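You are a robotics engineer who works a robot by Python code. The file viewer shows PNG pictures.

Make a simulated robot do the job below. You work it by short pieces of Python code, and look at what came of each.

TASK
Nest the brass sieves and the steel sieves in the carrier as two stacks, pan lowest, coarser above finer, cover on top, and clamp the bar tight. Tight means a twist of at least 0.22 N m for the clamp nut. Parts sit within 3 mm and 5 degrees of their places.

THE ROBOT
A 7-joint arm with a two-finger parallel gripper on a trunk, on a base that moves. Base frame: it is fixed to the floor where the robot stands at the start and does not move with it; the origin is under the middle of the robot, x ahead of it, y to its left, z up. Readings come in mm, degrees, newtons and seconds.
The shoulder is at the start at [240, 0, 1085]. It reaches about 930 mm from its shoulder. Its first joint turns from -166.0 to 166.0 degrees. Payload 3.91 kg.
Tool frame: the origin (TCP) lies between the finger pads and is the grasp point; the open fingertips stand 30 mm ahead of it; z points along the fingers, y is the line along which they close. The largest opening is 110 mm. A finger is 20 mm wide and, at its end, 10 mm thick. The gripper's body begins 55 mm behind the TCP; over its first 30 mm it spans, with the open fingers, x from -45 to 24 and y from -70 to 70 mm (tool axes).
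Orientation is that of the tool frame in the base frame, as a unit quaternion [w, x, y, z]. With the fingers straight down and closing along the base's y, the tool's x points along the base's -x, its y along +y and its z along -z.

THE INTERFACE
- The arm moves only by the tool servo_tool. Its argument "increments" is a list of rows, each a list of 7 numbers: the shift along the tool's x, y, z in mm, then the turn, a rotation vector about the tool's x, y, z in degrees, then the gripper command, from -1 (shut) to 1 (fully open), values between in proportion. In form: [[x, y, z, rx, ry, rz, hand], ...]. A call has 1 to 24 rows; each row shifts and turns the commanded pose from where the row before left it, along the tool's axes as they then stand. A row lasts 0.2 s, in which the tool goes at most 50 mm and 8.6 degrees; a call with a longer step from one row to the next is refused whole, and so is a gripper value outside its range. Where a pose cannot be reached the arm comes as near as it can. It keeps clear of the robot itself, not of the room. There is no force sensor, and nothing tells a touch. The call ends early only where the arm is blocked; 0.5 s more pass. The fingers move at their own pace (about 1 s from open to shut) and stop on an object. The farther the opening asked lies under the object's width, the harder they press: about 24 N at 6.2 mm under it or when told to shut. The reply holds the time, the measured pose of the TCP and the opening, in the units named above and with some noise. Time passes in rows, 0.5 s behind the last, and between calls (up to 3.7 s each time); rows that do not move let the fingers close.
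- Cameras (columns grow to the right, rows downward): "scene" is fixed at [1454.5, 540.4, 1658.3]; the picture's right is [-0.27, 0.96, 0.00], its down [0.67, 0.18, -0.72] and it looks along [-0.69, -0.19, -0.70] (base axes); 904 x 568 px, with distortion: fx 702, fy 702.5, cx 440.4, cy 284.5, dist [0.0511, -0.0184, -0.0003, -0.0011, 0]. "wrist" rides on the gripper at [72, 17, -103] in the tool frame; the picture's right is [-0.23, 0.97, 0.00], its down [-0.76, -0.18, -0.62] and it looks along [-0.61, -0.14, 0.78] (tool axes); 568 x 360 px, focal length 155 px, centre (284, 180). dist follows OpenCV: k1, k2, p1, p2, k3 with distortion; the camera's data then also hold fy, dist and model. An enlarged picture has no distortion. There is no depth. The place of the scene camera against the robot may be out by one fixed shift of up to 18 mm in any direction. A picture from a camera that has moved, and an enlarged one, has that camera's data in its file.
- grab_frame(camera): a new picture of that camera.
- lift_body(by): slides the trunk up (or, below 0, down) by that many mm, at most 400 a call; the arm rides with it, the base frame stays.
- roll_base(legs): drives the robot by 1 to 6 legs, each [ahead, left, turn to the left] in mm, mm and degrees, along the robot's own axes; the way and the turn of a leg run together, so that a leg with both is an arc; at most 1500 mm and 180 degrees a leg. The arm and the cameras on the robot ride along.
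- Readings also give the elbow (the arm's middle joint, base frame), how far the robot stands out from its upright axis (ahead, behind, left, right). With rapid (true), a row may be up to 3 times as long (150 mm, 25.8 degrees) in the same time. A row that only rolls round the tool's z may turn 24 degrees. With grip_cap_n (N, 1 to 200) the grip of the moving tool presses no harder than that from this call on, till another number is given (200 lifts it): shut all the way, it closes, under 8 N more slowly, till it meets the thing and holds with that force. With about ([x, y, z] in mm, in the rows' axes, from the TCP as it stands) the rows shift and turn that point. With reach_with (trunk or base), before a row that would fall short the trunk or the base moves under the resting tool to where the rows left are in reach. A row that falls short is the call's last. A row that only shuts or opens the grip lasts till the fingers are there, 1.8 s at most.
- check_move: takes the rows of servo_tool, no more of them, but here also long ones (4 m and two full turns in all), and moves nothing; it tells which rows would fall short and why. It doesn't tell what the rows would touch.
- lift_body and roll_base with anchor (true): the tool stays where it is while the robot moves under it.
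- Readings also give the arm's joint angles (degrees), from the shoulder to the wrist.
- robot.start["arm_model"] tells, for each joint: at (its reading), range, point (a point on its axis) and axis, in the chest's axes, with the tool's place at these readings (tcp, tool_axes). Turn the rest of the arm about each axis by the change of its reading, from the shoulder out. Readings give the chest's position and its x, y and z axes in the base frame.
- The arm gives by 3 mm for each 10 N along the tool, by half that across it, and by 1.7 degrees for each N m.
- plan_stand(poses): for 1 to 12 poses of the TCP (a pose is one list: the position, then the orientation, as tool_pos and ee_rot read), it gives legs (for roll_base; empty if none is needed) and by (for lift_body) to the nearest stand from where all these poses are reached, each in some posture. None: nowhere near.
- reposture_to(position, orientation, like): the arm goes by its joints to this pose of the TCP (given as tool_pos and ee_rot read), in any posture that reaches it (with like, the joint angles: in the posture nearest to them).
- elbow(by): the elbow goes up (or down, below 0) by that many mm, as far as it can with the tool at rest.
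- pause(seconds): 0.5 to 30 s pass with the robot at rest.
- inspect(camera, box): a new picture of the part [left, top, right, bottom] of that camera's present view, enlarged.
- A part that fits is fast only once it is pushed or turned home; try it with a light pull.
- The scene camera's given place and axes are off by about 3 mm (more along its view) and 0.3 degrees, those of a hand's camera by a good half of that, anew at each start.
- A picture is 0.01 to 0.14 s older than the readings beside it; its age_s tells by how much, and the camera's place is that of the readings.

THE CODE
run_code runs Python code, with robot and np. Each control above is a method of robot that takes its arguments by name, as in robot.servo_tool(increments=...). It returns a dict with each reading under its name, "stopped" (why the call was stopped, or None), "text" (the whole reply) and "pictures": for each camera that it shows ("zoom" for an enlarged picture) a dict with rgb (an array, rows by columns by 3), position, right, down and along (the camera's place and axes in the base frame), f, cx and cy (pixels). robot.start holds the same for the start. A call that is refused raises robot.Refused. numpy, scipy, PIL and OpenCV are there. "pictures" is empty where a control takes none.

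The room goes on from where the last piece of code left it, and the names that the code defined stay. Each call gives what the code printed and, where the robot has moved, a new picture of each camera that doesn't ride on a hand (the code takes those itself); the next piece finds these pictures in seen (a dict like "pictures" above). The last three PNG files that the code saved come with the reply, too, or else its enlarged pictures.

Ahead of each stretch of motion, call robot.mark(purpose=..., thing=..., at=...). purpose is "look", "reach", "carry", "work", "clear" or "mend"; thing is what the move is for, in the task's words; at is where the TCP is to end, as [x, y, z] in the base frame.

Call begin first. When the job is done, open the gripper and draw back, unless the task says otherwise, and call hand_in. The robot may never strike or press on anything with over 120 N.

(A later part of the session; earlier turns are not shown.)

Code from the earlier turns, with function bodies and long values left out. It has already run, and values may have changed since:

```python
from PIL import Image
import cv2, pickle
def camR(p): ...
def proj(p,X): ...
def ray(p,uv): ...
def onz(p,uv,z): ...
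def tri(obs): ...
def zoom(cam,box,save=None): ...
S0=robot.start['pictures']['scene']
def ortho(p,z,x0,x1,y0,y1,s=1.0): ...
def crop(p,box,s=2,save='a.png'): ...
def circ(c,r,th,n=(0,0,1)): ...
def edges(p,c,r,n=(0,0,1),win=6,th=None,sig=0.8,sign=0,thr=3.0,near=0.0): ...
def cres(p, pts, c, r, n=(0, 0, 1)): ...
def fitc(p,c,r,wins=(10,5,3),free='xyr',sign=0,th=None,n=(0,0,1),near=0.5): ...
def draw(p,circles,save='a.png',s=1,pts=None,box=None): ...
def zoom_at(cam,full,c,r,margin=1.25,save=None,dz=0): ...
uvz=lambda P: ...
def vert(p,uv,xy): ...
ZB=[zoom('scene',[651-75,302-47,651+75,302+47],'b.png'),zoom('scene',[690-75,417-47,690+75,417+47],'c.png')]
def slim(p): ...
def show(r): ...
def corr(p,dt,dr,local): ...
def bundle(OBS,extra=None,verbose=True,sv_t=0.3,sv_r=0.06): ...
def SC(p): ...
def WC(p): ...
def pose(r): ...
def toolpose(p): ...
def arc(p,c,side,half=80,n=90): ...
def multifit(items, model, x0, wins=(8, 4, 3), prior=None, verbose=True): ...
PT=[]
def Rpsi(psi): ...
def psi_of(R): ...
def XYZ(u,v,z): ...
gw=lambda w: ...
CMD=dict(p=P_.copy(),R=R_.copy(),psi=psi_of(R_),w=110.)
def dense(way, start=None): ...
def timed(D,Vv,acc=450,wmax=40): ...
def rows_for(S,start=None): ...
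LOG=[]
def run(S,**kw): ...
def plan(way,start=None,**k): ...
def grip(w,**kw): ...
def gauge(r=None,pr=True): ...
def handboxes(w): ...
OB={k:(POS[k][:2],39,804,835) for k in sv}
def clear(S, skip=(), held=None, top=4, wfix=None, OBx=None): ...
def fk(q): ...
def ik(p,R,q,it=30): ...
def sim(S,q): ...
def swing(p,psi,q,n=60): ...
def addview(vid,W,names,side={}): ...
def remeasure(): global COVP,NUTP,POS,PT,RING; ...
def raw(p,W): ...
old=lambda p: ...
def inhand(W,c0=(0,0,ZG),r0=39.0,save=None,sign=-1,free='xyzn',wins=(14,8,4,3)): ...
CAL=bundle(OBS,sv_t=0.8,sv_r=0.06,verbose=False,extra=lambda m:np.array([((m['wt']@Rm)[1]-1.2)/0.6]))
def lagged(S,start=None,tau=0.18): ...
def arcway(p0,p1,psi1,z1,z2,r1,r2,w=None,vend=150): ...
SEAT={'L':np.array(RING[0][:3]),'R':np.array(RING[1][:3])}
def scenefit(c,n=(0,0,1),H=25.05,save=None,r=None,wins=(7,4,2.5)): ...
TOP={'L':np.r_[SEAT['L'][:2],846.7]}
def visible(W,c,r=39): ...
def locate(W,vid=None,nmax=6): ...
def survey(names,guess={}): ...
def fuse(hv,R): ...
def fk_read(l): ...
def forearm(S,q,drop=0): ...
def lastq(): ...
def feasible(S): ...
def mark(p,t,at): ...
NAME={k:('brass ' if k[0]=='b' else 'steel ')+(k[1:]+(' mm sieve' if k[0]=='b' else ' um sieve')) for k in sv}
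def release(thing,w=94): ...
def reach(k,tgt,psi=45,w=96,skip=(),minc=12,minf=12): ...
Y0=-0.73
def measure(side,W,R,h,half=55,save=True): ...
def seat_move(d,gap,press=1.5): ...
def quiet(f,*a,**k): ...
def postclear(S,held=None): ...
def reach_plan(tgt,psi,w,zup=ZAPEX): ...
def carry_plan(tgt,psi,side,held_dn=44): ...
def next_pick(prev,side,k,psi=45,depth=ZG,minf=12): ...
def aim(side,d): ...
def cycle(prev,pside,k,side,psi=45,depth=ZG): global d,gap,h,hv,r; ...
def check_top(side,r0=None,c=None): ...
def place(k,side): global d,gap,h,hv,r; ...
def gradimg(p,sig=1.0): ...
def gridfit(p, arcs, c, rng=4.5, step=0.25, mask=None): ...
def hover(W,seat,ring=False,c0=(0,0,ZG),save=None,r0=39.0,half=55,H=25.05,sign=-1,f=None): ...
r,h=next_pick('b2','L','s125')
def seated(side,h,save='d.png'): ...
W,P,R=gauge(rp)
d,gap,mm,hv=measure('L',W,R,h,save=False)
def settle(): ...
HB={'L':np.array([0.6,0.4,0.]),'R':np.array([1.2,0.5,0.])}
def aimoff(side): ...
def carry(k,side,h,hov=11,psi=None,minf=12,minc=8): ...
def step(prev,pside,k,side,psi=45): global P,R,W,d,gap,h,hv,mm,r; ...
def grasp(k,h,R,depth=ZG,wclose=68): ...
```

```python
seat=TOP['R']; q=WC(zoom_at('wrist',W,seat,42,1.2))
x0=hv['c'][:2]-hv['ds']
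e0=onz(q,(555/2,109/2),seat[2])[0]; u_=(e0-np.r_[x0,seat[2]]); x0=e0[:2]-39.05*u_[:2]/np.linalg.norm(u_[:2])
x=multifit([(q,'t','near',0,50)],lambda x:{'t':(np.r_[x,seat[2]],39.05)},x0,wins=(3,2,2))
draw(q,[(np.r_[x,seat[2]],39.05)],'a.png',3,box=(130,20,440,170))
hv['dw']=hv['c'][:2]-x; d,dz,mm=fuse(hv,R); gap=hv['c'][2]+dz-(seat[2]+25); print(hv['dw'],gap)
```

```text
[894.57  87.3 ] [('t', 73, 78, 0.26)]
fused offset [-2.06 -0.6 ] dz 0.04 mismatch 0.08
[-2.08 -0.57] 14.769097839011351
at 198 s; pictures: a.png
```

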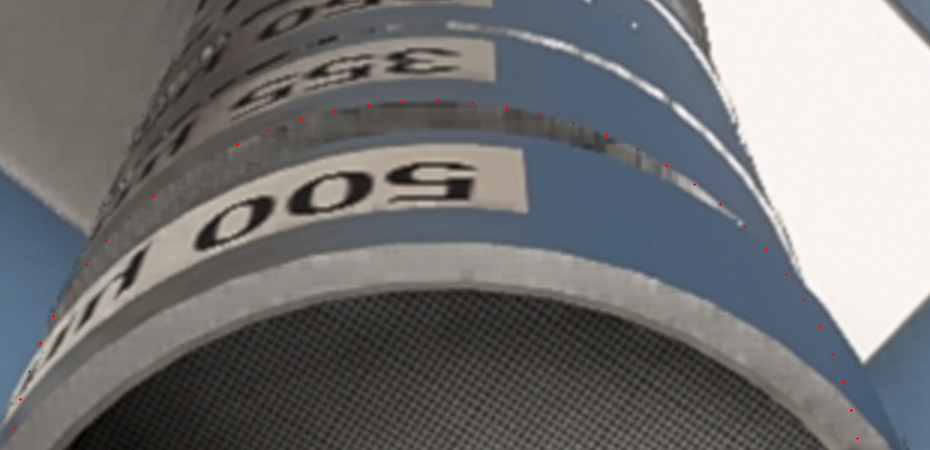

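```python
r=seat_move(0.6*(d-aimoff('R')),gap,press=1.8); ez,exy,tl=seated('R',h)
assert abs(ez)<1.8 and tl<0.8 and np.linalg.norm(TOP['R'][:2]+exy-SEAT['R'][:2])<2.0,'not seated'
TOP['R'][:2]+=exy; TOP['R'][2]+=25; OB['stackR']=(SEAT['R'][:2],39,815,TOP['R'][2])
release(NAME['s500'])
ZC=33.5
def reach_cover(k,side_prev):
    tgt=COVP[k]+[0,0,ZC]; p0=CMD['p'].copy(); w0=CMD['w']
    S=reach_plan(tgt+[0,0,35],48,44)
    S[:,4]=np.where(np.cumsum(S[:,2]>1085)>0,S[:,4],w0)
    cl=clear(lagged(S),skip=('stack'+side_prev,)); fa,q=forearm(S,lastq()); assert cl>12 and fa>12 and feasible(S)
    assert all(s[4]>=w0-0.01 for s in S if s[2]<1060 and np.linalg.norm(s[:2]-p0[:2])<60)
    mark('reach',NAME[k],tgt); r=run(S); W,P,R=gauge(r); return r,W,P,R
r,W,P,R=reach_cover('bC','R')
g,ps=check_top('R'); TOP['R']=g['c']; g,ps=check_top('L'); TOP['L']=g['c']
f,h=inhand(W,(0,Y0,ZC+35),r0=38.9,save='c.png')
_=zoom('scene',[60,255,330,440],'a.png')
```

```text
tcp uvz [ 871.07 -211.57 1010.14] err [-0.48  0.3   5.27] rot err [-0.05  0.02  0.11]
 w 76.9 J [-11.1, 103.3, 92.7, 101.3, 77.5, 84.8, 36.3] elbow [ 841.35  148.15 1237.4 ] read-gauge [ 2.66 -1.73 -1.64] t 199.6
in hand [ 0.   -0.76 12.5 ] world [892.76  87.98 997.63] tilt [-0.05 -0.07] 163 0.2
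rim z by wrist - expected 0.63  scene xy - expected [-0.25 -1.  ] off ring [ 0.42 -0.52] chest tilt [-0.0005, 0.0001, 1.0]
clear [(('post1', 'box'), 21.1, [871.0, -212.0, 1005.0]), (('post1', 'tip+'), 25.5, [885.0, -178.0, 1096.0]), (('bCk', 'tip+'), 25.8, [1067.0, 297.0, 882.0]), (('bCk', 'tip-'), 25.8, [1067.0, 297.0, 882.0])]
forearm (124.4, 45, [871.0, -212.0, 1013.0], 1239) end J [-57.  87.  97.  77.  91.  83. 110.] e 0.0
tcp uvz [1064.26  296.44  881.45] err [-2.07 -1.2  -0.89] rot err [-0.13  0.04  0.22]
 w 44.6 J [-56.7, 87.5, 97.4, 77.3, 90.7, 82.3, 109.8] elbow [ 722.81  397.22 1136.6 ] read-gauge [1.03 0.37 1.75] t 204.9
top R [ 871.75 -212.45  997.  ] off ring [ 0.22 -0.6 ] tilt [-0.06 -0.05] 179 0.15
top L [ 872.63 -314.57  997.  ] off ring [-0.53  0.96] tilt [-0.04 -0.06] 180 0.15
in hand [-1.2  -1.98 68.64] world [908.72 631.73 812.8 ] tilt [0.03 0.03] 156 0.23
at 205 s; pictures: scene, d.png, c.png, a.png
```

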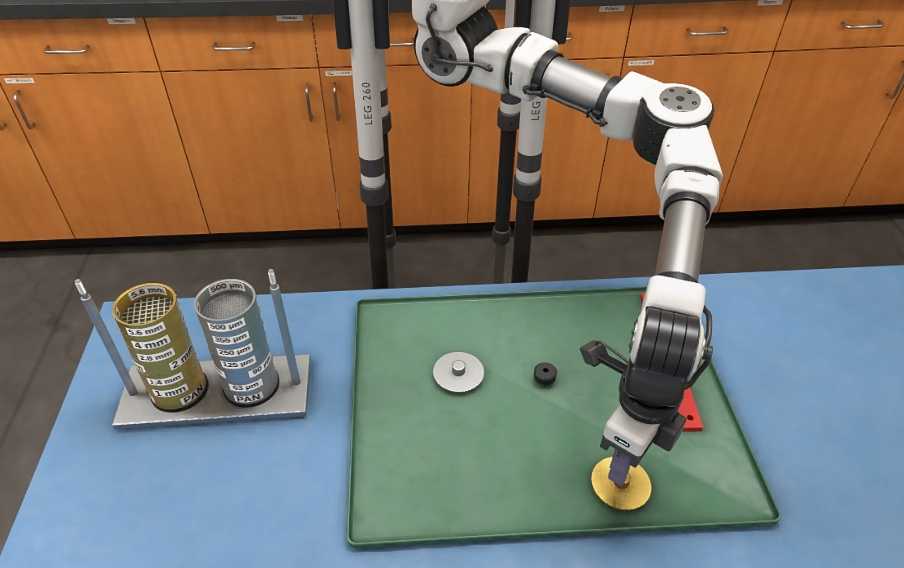

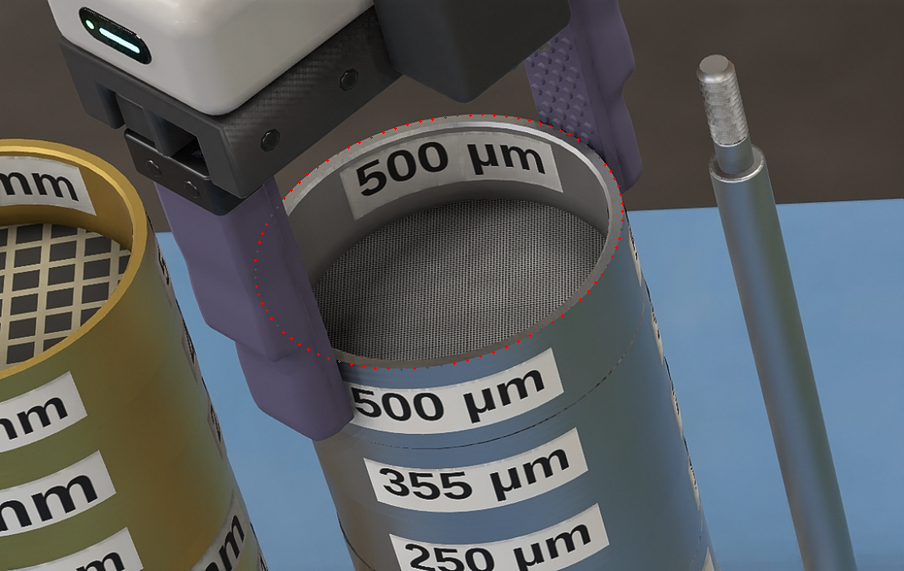

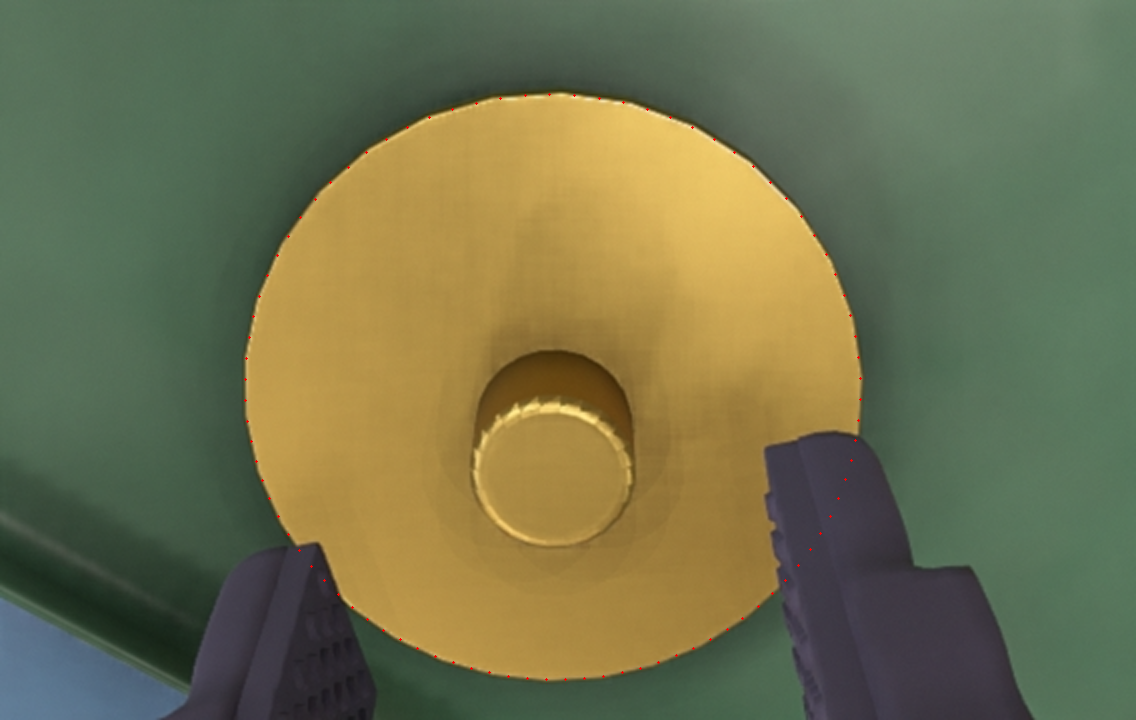

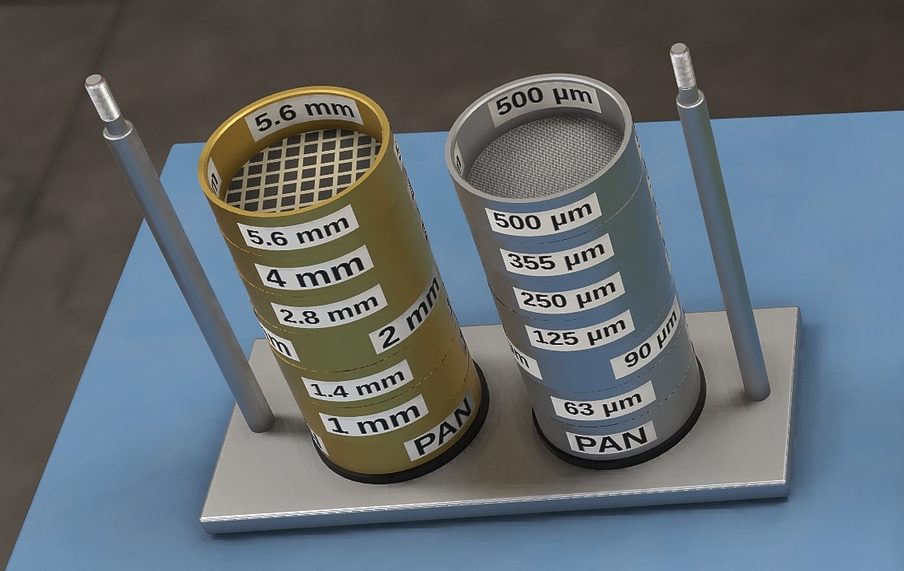

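```python
def grasp_cover(k,h,R):
    d=R@np.array([h[0],h[1]-Y0,0.]); d[2]=0; n=np.linalg.norm(d); assert n<10; d=d*max(0.4,(n-1.5)/max(n,1e-6)); p=CMD['p']+d+[0,0,-(h[2]-ZC-0.5)]
    r=run(plan([dict(p=CMD['p']+d+[0,0,-8],v=80,r=6),dict(p=p,v=80)]))
    W,P,R=gauge(pr=False); f,h=inhand(W,(0,Y0,ZC),r0=38.9)
    assert f['N']>90 and abs(h[0])<3 and abs(h[1]-Y0)<4,'knob not between the fingers'
    r=grip(10); W,P,R=gauge(r); f,h=inhand(W,(0,Y0,ZC),r0=38.9,save='c.png'); assert 16<r['width']<22
    del OB[k],OB[k+'k']; return r,h
def carry_cover(k,side,h,hov=13):
    psi=55 if side=='L' else 53
    o=Rpsi(psi)@np.array([h[0],h[1]-Y0,0]); tgt=TOP[side]+[0,0,3+h[2]+hov-2]-o-HB[side]+np.r_[aimoff(side),0]
    S=carry_plan(tgt,psi,side); cl=clear(lagged(S),held=(39,33,43),skip=('stack'+side,)); fa,q=forearm(S,lastq())
    assert cl>10 and fa>12 and feasible(S),'not run'
    mark('carry',NAME[k],tgt-[0,0,hov]); r=run(S); return (r,)+settle()
def measure_cover(side,W,R,h):
    f,h2=inhand(W,h,r0=38.9); c=f['c'];n=f['n']; seat=TOP[side]; rr=38.85
    ps=SC(zoom_at('scene',S0,c,42,1.3,dz=-30))
    y,t1,t2=gridfit(ps,[(np.zeros(3),rr,n,arc(ps,c,'all',n=60),0)],np.r_[seat[:2],c[2]],rng=4.5)
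    y=multifit([(ps,'t','all',0)],lambda x:{'t':(np.r_[x,c[2]],rr,n)},y,wins=(2,2)); dsn=y-seat[:2]
    q=WC(zoom_at('wrist',W,seat,42,1.2)); th=np.linspace(0,6.283,90); mask=np.ones(q['rgb'].shape[:2],np.float32)
    hull=cv2.convexHull(np.vstack([proj(q,circ(c,39.05,th,n)),proj(q,circ(c-3*n,39.05,th,n))]).astype(np.float32)).reshape(-1,2)
    cv2.fillPoly(mask,[hull.round().astype(np.int32)],0); mask=cv2.erode(mask,np.ones((5,5),np.uint8))
    x,s1,s2=gridfit(q,[(np.zeros(3),39.05,(0,0,1),arc(q,seat,'near',55),0)],np.r_[c[:2]-dsn,seat[2]],rng=1.75,mask=mask)
    x=multifit([(q,'t','near',0,50)],lambda x:{'t':(np.r_[x,seat[2]],39.05)},x,wins=(2,2))
    hv=dict(dw=c[:2]-x,ds=dsn,c=c,n=n); print(hv['dw'],dsn); d,dz,mm=fuse(hv,R); gap=c[2]+dz-seat[2]-3; print('gap',gap,'aim',aimoff(side))
    draw(q,[(np.r_[x,seat[2]],39.05),(c,38.9,n)],'a.png',2); draw(ps,[(np.r_[y,c[2]],rr,n)],'b.png',1)
    return d,gap,mm,hv
r,h=grasp_cover('bC',h,R)
r,W,P,R=carry_cover('bC','L',h)
d,gap,mm,hv=measure_cover('L',W,R,h)
```

```text
in hand [-1.04 -1.02 36.39] world [909.98 631.97 813.69] tilt [ 0.01 -0.13] 142 0.26
tcp uvz [1066.15  295.68  849.88] err [-0.68 -1.54  2.19] rot err [0.01 0.05 0.16]
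 w 18.6 J [-55.9, 85.1, 99.3, 75.6, 92.4, 79.9, 110.3] elbow [ 725.23  394.15 1122.  ] read-gauge [ 1.1  -0.04  1.12] t 207.0
in hand [-1.08 -0.87 36.16] world [909.69 632.12 813.72] tilt [ 0.12 -0.12] 141 0.26
clear [(('post0', 'held'), 19.6, [871.0, -316.0, 1056.0]), (('post1', 'held'), 20.7, [926.0, -147.0, 1105.0]), (('stackR', 'held'), 27.4, [871.0, -316.0, 1047.0]), (('post0', 'f-'), 38.9, [871.0, -316.0, 1047.0])]
forearm (162.1, 240, [871.0, -316.0, 1047.0], 1251) end J [  6. 106.  94.  82.  74.  89.  37.] e 0.0
in hand [-1.12 -0.97 36.22] world [ 927.27  -10.86 1012.35] tilt [ 0.67 -0.19] 120 0.3
[927.46  -9.68] [('t', 135, 157, 0.43)]
[927.58  -9.14] [('t', 85, 88, 0.27)]
[-0.31 -1.71] [-0.1 -1.2]
fused offset [-0.35 -1.59] dz -0.38 mismatch 0.17
gap 11.963370678805518 aim [ 0.34 -0.61]
at 212 s; pictures: scene, c.png, a.png, b.png
```

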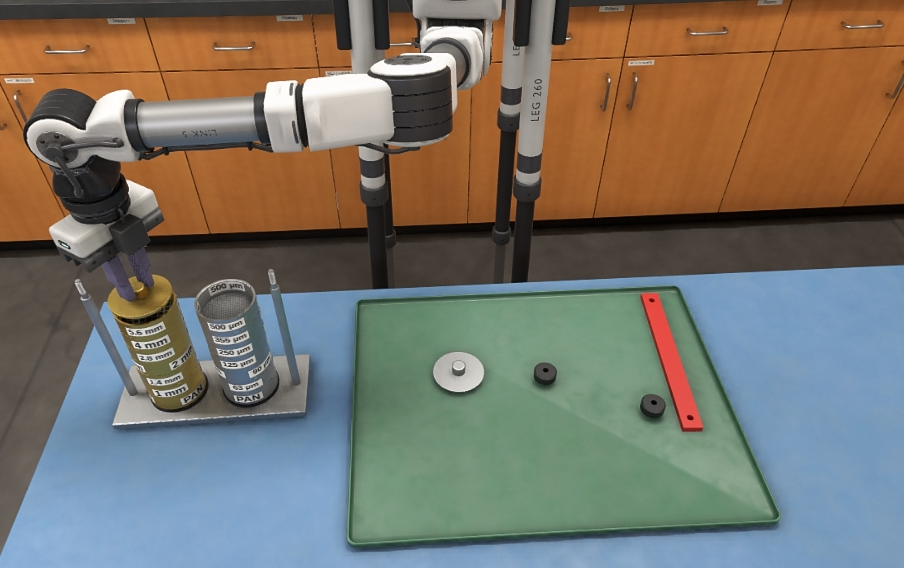

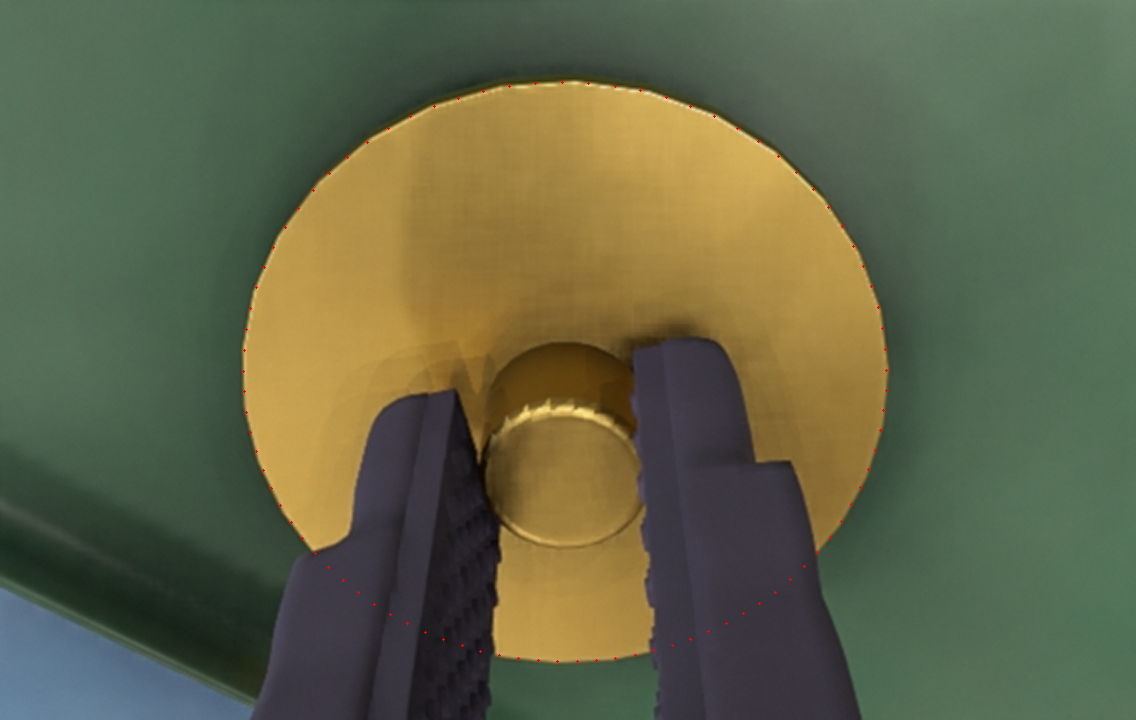

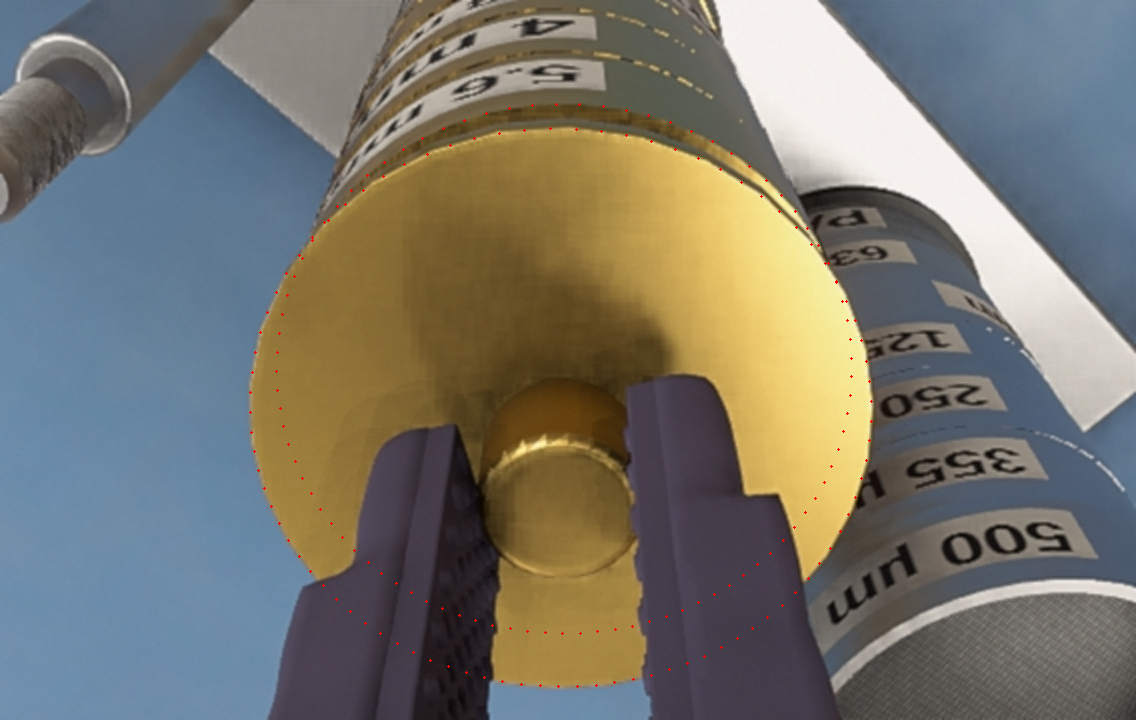

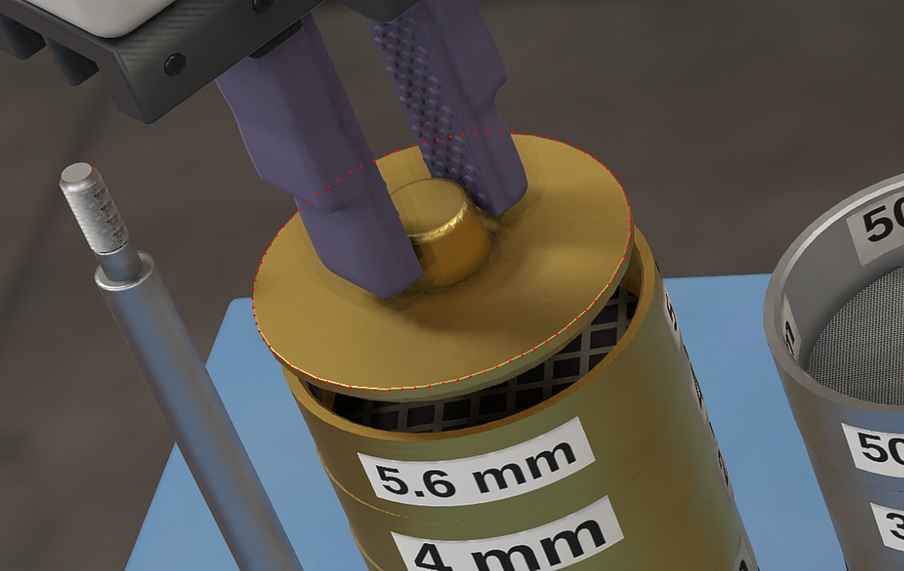

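```python
def cover_seated(side,h):
    W,P,R=gauge(LOG[-1]); f,h2=inhand(W,h,r0=38.9); c=f['c']; n=f['n']; exp=TOP[side]+[0,0,3]
    ps=SC(zoom_at('scene',S0,exp,42,1.3,dz=-30))
    y,t1,t2=gridfit(ps,[(np.zeros(3),38.85,n,arc(ps,exp,'all',n=60),0)],exp,rng=3.5)
    draw(ps,[(np.r_[y,exp[2]],38.85,n)],'d.png',1)
    print('z - expected',round(c[2]-exp[2],2),'xy - expected',y-exp[:2],'off ring',y-SEAT[side][:2],'chest',LOG[-1]['chest axes'][2])
    return c[2]-exp[2],y-exp[:2],np.degrees(np.hypot(*n[:2]))
r=seat_move(0.6*(d-aimoff('L')),gap,press=3.0); ez,exy,tl=cover_seated('L',h)
```

```text
tcp uvz [ 872.49 -317.43 1036.12] err [ 1.08 -1.31  3.93] rot err [0.21 0.2  0.11]
 w 18.6 J [6.4, 104.6, 94.2, 81.8, 74.9, 88.2, 36.2] elbow [ 832.43   41.29 1246.  ] read-gauge [ 0.53  0.72 -0.02] t 213.8
in hand [-1.1  -0.98 36.19] world [929.48 -10.29 999.93] tilt [ 0.73 -0.01] 114 0.34
z - expected -0.07 xy - expected [ 1.5 -1. ] off ring [ 0.97 -0.04] chest [-0.0004, 0.0002, 1.0]
at 214 s; pictures: scene, d.png
```

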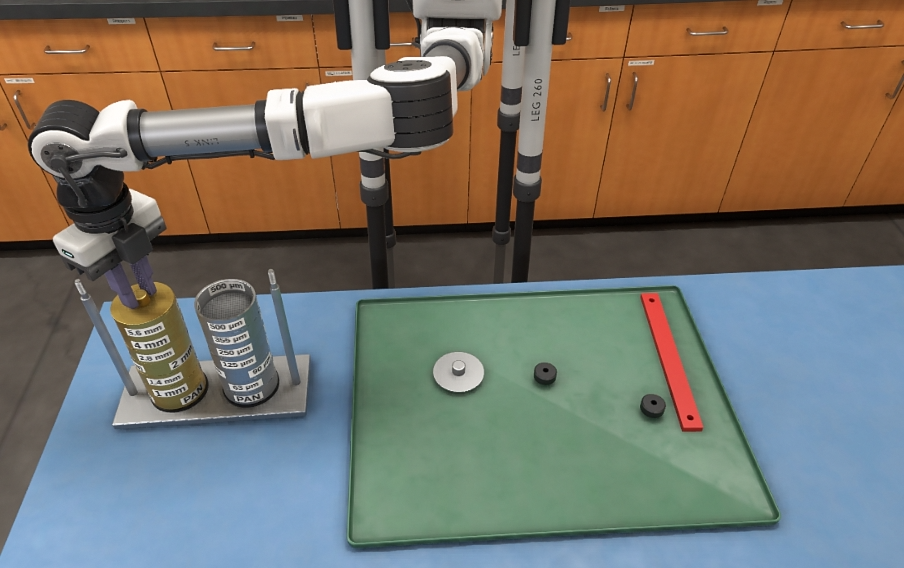

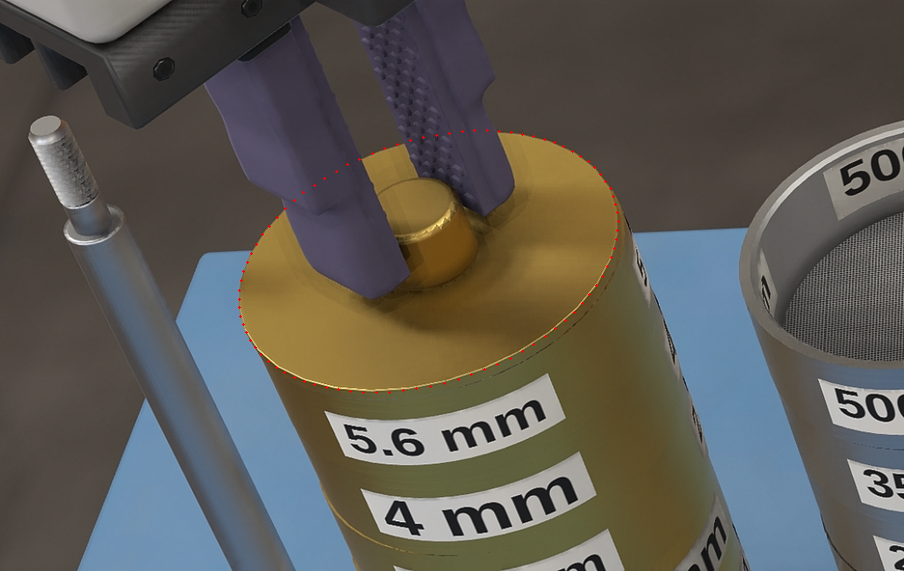

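```python
COVT={'L':np.r_[TOP['L'][:2]+exy,TOP['L'][2]+3]}
OB['stackL']=(SEAT['L'][:2],39,815,1000); OB['knobL']=(COVT['L'][:2],10,1000,1016)
release('brass cover',44)
def reach_cover(k,skip):
    tgt=COVP[k]+[0,0,ZC]; S=reach_plan(tgt+[0,0,35],48,44)
    cl=clear(lagged(S),skip=skip); fa,q=forearm(S,lastq()); assert cl>12 and fa>12 and feasible(S)
    mark('reach',NAME[k],tgt); r=run(S); W,P,R=gauge(r); return r,W,P,R
r,W,P,R=reach_cover('sC',('stackL','knobL'))
g,ps=check_top('L',r0=38.85,c=COVT['L']); COVT['L']=g['c']; assert np.degrees(np.hypot(*g['n'][:2]))<1
f,h=inhand(W,(0,Y0,ZC+35),r0=38.9); assert f['N']>110
r,h=grasp_cover('sC',h,R)
r,W,P,R=carry_cover('sC','R',h)
d,gap,mm,hv=measure_cover('R',W,R,h)
```

```text
clear [(('post1', 'tip-'), 23.6, [869.0, -110.0, 1094.0]), (('sCk', 'tip+'), 25.8, [865.0, 98.0, 882.0]), (('sCk', 'tip-'), 25.8, [865.0, 98.0, 882.0]), (('post1', 'tip+'), 29.0, [869.0, -154.0, 1099.0])]
forearm (156.3, 240, [872.0, -316.0, 1041.0], 1245) end J [-61.  90. 101. 127.  97.  81.  64.] e 0.0
tcp uvz [865.93  98.86 883.77] err [0.2  1.03 1.43] rot err [-0.13 -0.12  0.19]
 w 43.9 J [-60.6, 90.9, 101.6, 127.1, 96.4, 80.0, 63.7] elbow [ 701.65  411.52 1153.  ] read-gauge [ 1.11 -0.21 -1.47] t 218.3
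top L [ 873.61 -315.56 1000.  ] off ring [0.72 0.35] tilt [0.08 0.03] 180 0.25
in hand [ 0.69 -0.22 69.25] world [784.68 378.64 814.52] tilt [0.23 0.1 ] 162 0.23
in hand [-1.42 -0.66 33.74] world [785.01 378.26 813.64] tilt [0.24 0.11] 140 0.26
tcp uvz [864.58  96.98 847.37] err [-0.16 -1.03  0.29] rot err [-0.18 -0.07  0.16]
 w 19.0 J [-59.9, 88.6, 106.3, 125.8, 100.9, 77.6, 63.2] elbow [ 707.13  412.67 1135.8 ] read-gauge [1.76 0.52 1.03] t 220.3
in hand [-0.99 -0.83 33.57] world [785.12 377.77 813.79] tilt [0.3 0.1] 139 0.26
clear [(('post1', 'held'), 15.7, [870.0, -206.0, 1090.0]), (('stackL', 'held'), 25.1, [870.0, -213.0, 1045.0]), (('post1', 'tip+'), 40.6, [870.0, -209.0, 1078.0]), (('post1', 'f+'), 40.8, [870.0, -212.0, 1046.0])]
forearm (155.7, 45, [870.0, -213.0, 1045.0], 1268) end J [-11. 109.  92. 100.  72.  85.  38.] e 0.0
in hand [-1.1  -0.9  33.73] world [ 894.34   88.03 1012.17] tilt [ 0.54 -0.28] 137 0.3
[893.49  87.12] [('t', 141, 155, 0.46)]
[893.51  88.47] [('t', 76, 80, 0.28)]
[ 0.84 -0.44] [ 0.52 -0.5 ]
fused offset [ 0.76 -0.42] dz 0.21 mismatch 0.18
gap 12.383595658870718 aim [-0.22  0.6 ]
at 225 s; pictures: scene, c.png, a.png, b.png
```

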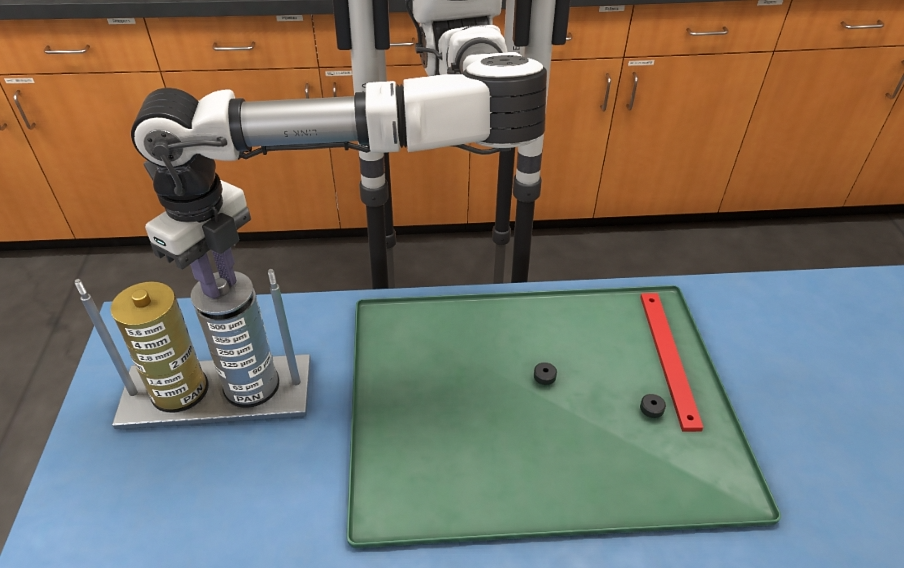

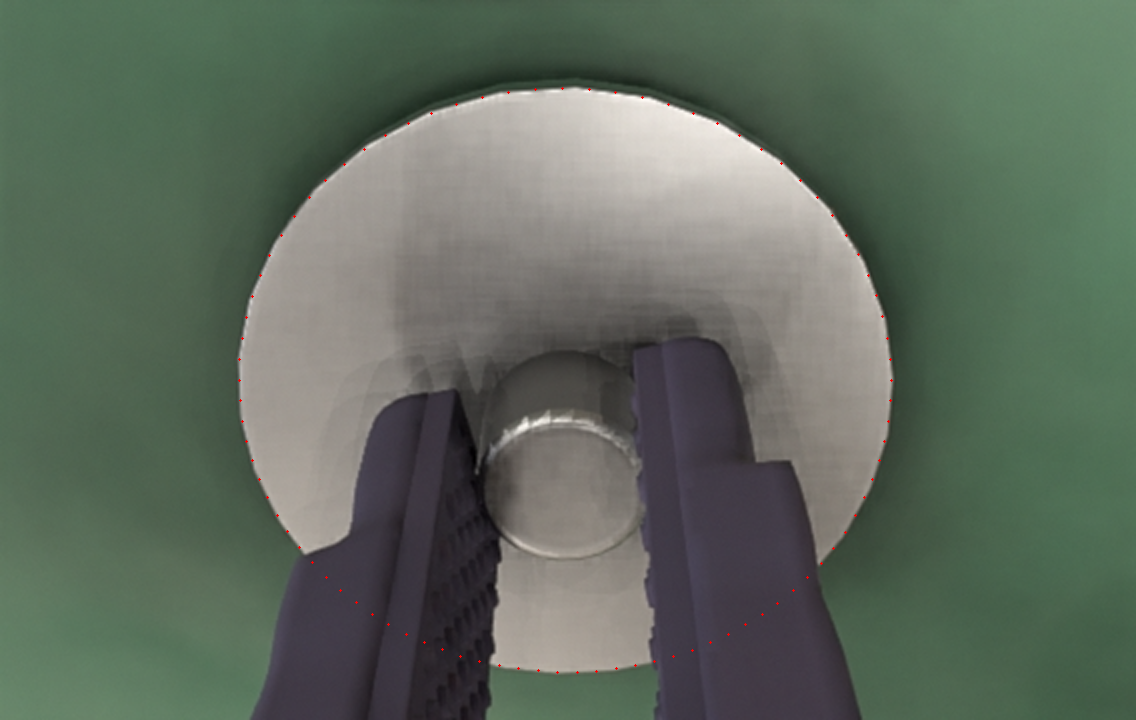

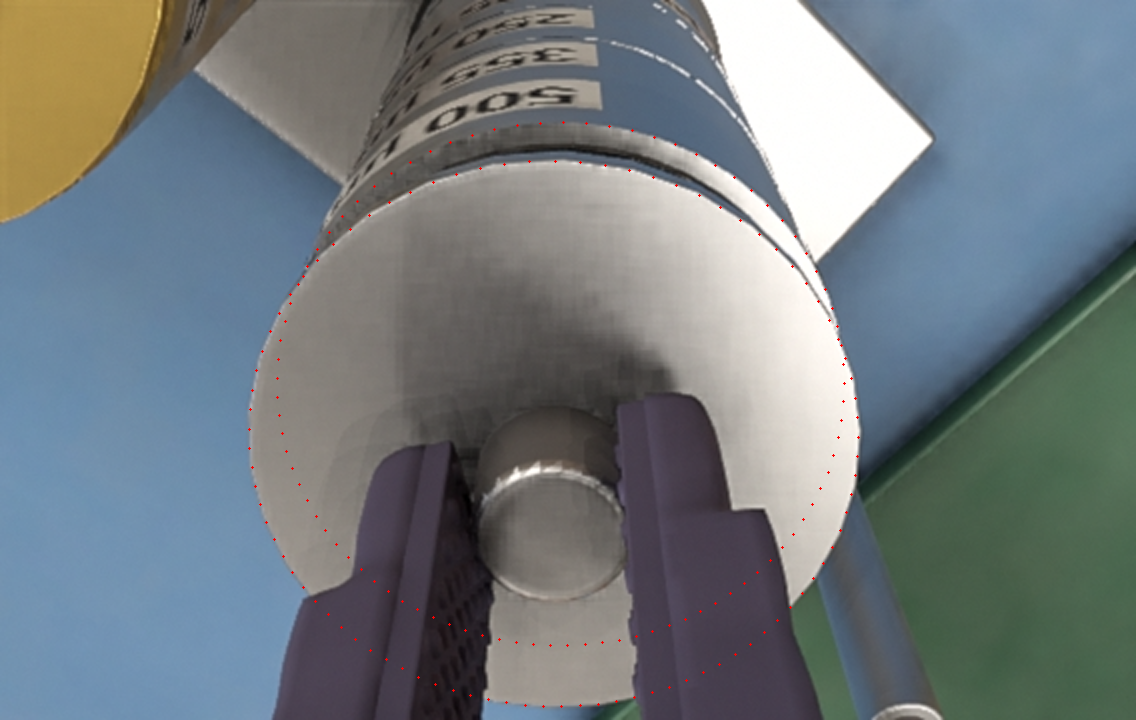

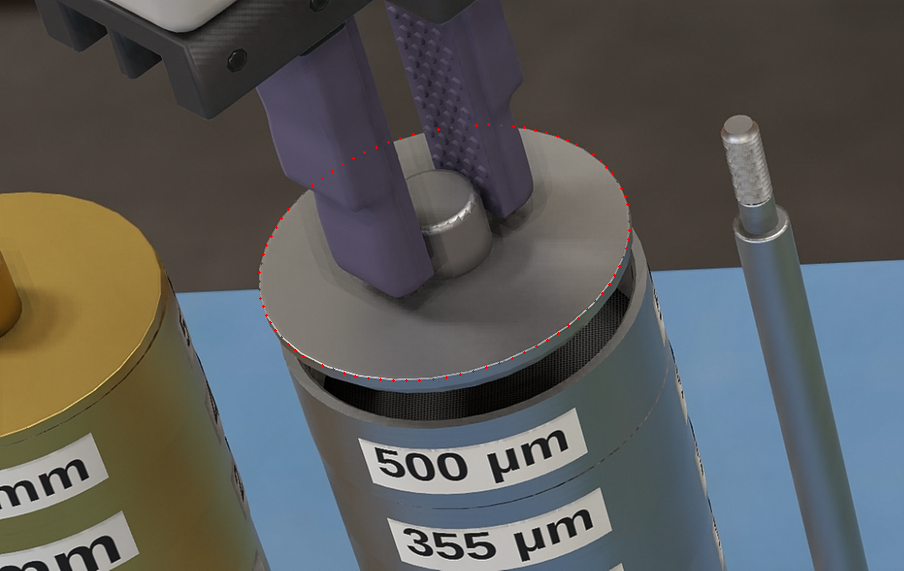

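```python
r=seat_move(0.5*(d-aimoff('R')),gap,press=2.3); ez,exy,tl=cover_seated('R',h)
COVT['R']=np.r_[TOP['R'][:2]+exy,1000]
ZBAR=CAL['z']-31+10
BH=[]
for p_,uv in [(ZB[0],(458,273)),(ZB[1],(455,288))]:
    c=onz(SC(p_),uv,ZBAR)[0]; ps=SC(zoom_at('scene',S0,c,12))
    x=multifit([(ps,'h','all',1)],lambda x:{'h':(np.r_[x[:2],ZBAR],x[2])},np.r_[c[:2],4.8],wins=(5,3,2)); BH.append(np.r_[x[:2],ZBAR])
PTS_=[]
for i in(0,1):
    ps=SC(zoom_at('scene',S0,PT[i]-[0,0,10],12)); x=multifit([(ps,'t','all',0)],lambda x:{'t':(np.r_[x[:2],PT[i][2]],x[2])},np.r_[PT[i][:2],2.8],wins=(4,2,2)); PTS_.append(np.r_[x[:2],PT[i][2]])
    draw(ps,[(PTS_[-1],x[2]),(PTS_[-1]-[0,0,2],3.9),(PTS_[-1]-[0,0,29],6.4),(PTS_[-1]-[0,0,20],3.9)],'ab'[i]+'.png',3,box=(350,170,560,400))
BC=(BH[0]+BH[1])/2; dB=uvz(BH[1]-BH[0])[0]; psiB=np.degrees(np.arctan2(dB[1],dB[0])); dP=uvz(PTS_[1]-PTS_[0])[0]; psiP=np.degrees(np.arctan2(dP[1],dP[0]))
print(uvz(BC),psiB,np.linalg.norm(dB),PT,PTS_,psiP,np.linalg.norm(dP))
for ps_ in(psiB,psiB+180):
    S=reach_plan(BC+[0,0,22.5],ps_,52); print(len(S)); forearm(S,lastq()); print(feasible(S))
```

```text
tcp uvz [ 870.23 -212.31 1032.61] err [ 0.83 -0.06  2.72] rot err [ 0.1  -0.15 -0.11]
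 w 19.0 J [-11.1, 104.2, 89.7, 100.6, 76.1, 87.8, 36.5] elbow [ 838.22  146.17 1243.9 ] read-gauge [ 1.6  -0.15  0.69] t 225.8
in hand [-1.09 -0.88 33.73] world [892.76  88.07 998.89] tilt [ 0.35 -0.24] 140 0.28
z - expected -1.11 xy - expected [-1.25 -0.5 ] off ring [-1.03 -1.1 ] chest [-0.0001, 0.0, 1.0]
[553.06 652.04   4.75] [('h', 180, 180, 0.11)]
[779.38 717.96   4.8 ] [('h', 180, 180, 0.09)]
[950.44 -71.44   2.96] [('t', 180, 180, 0.11)]
[870.   149.95   2.96] [('t', 145, 165, 0.12)]
[[855.18 426.31 815.53]] -3.0605440915581017 235.72442986594626 [array([ 950.66,  -71.07, 1043.07]), array([ 870.11,  150.33, 1042.78])] [array([ 950.44,  -71.44, 1043.07]), array([ 870.  ,  149.95, 1042.78])] 90.67014722962182 235.5519919444771
21
forearm (146.5, 60, [869.0, -212.0, 1038.0], 1245) end J [-96.  77.  97. 106. 104.  87. 170.] e 0.0
True
22
forearm (146.4, 60, [869.0, -212.0, 1038.0], 1245) end J [-92.  93. 109. 106.  93.  71. -12.] e 0.0
True
at 226 s; pictures: scene, d.png, a.png, b.png
```

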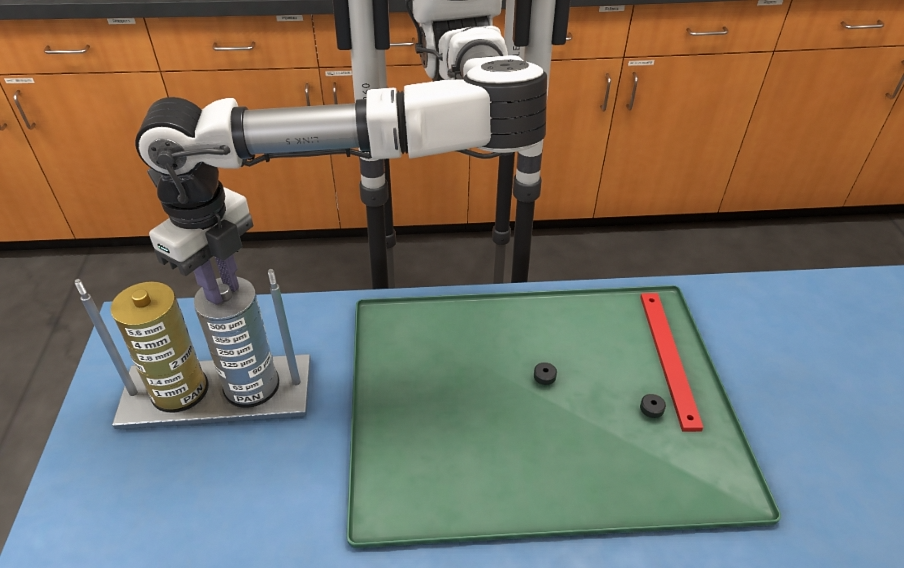

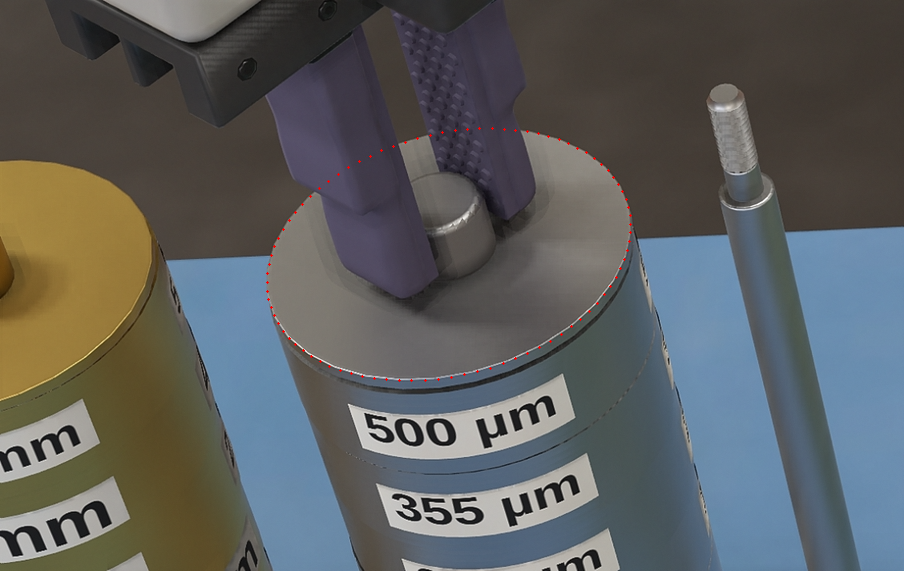

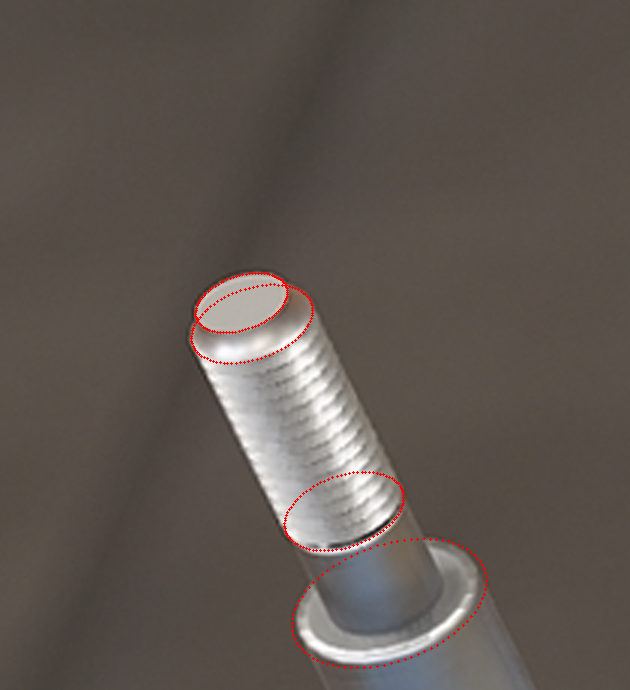

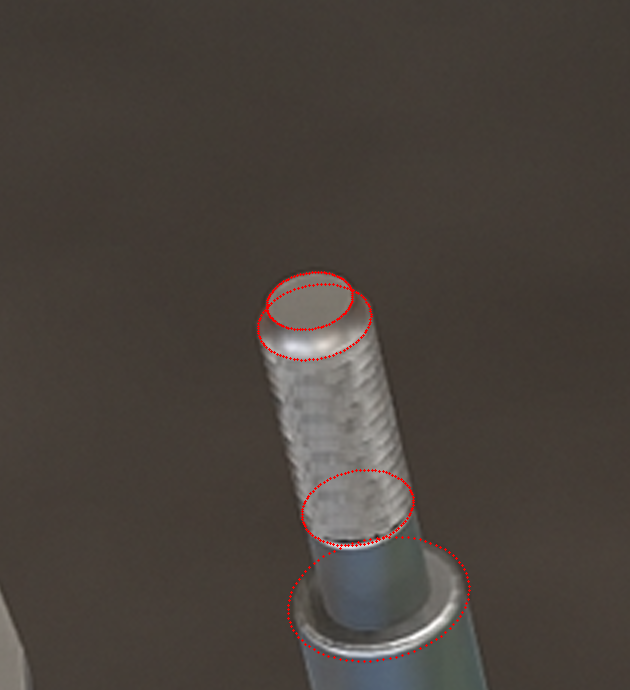

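```python
mark('work','steel cover',CMD['p']-[0,0,2.3])
p=CMD['p'].copy(); r=run(np.array([np.r_[p+[0.1,0.2,-1.3],CMD['psi'],CMD['w']],np.r_[p+[0.2,0.4,-2.5],CMD['psi'],CMD['w']]]))
ez,exy,tl=cover_seated('R',h); COVT['R']=np.r_[TOP['R'][:2]+exy,1000]
```

```text
tcp uvz [ 870.08 -211.97 1032.59] err [ 0.38 -0.19  5.2 ] rot err [ 0.03 -0.23 -0.12]
 w 19.0 J [-11.2, 104.1, 89.7, 100.7, 76.2, 87.7, 36.6] elbow [ 835.92  148.67 1243.2 ] read-gauge [ 1.56 -0.12  0.71] t 226.5
in hand [-1.07 -0.9  33.72] world [892.56  88.27 998.88] tilt [ 0.27 -0.04] 139 0.28
z - expected -1.12 xy - expected [-0.5   0.75] off ring [-0.28  0.15] chest [-0.0006, 0.0001, 1.0]
at 227 s; pictures: scene, d.png
```

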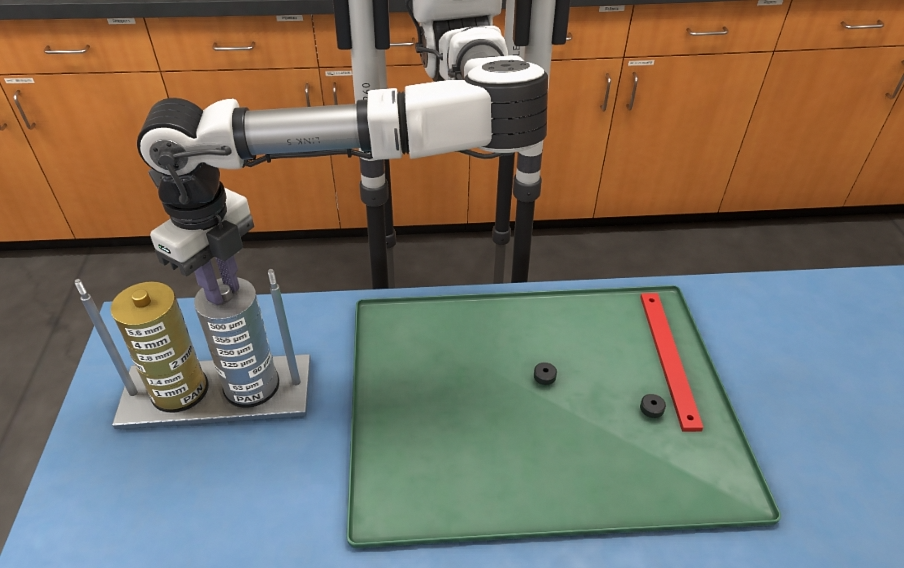

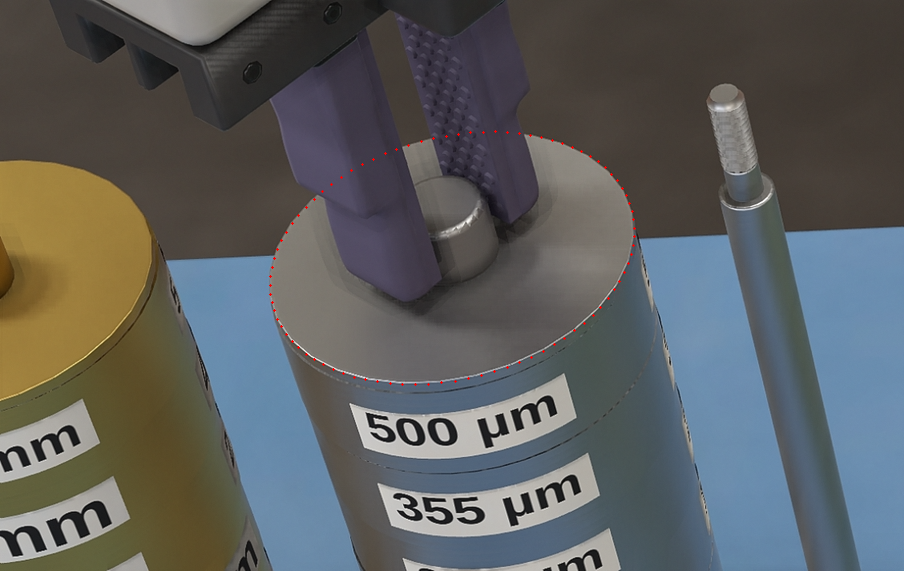

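```python
OB['stackR']=(SEAT['R'][:2],39,815,1000); OB['knobR']=(COVT['R'][:2],10,1000,1016)
release('steel cover',44)
ZB_=22.5; tgt=BC+[0,0,ZB_]
S=reach_plan(tgt+[0,0,30],psiB+180,52); cl=clear(lagged(S),skip=('stackR','knobR')); fa,q=forearm(S,lastq()); assert cl>12 and fa>12 and feasible(S)
mark('reach','bar',tgt); r=run(S); W,P,R=settle(); gauge(r)
g,ps=check_top('R',r0=38.85,c=COVT['R']); COVT['R']=g['c']; g,ps=check_top('L',r0=38.85,c=COVT['L']); COVT['L']=g['c']
Image.fromarray(W['rgb']).resize((1136,720),Image.LANCZOS).save('a.png')
_=zoom('scene',[60,255,330,440],'b.png')
```

```text
clear [(('post1', 'tip-'), 24.2, [868.0, -117.0, 1094.0]), (('post1', 'tip+'), 27.4, [869.0, -173.0, 1098.0]), (('post1', 'f+'), 35.9, [870.0, -212.0, 1028.0]), (('post1', 'box'), 38.4, [870.0, -212.0, 1028.0])]
forearm (144.6, 60, [870.0, -212.0, 1036.0], 1244) end J [-93.  95. 106. 107.  90.  73. -12.] e 0.0
tcp uvz [854.09 426.65 870.07] err [-1.14 -0.03  2.03] rot err [-0.13  0.19 -0.04]
 w 52.1 J [-93.0, 95.4, 105.6, 107.7, 89.3, 73.7, -12.1] elbow [ 512.75  483.29 1178.7 ] read-gauge [ 0.62 -0.67  0.13] t 232.1
top R [ 871.41 -212.11 1000.  ] off ring [-0.21 -0.39] tilt [ 0.05 -0.  ] 180 0.25
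top L [ 873.61 -315.59 1000.  ] off ring [0.72 0.32] tilt [0.08 0.04] 180 0.27
at 233 s; pictures: scene, a.png, b.png
```

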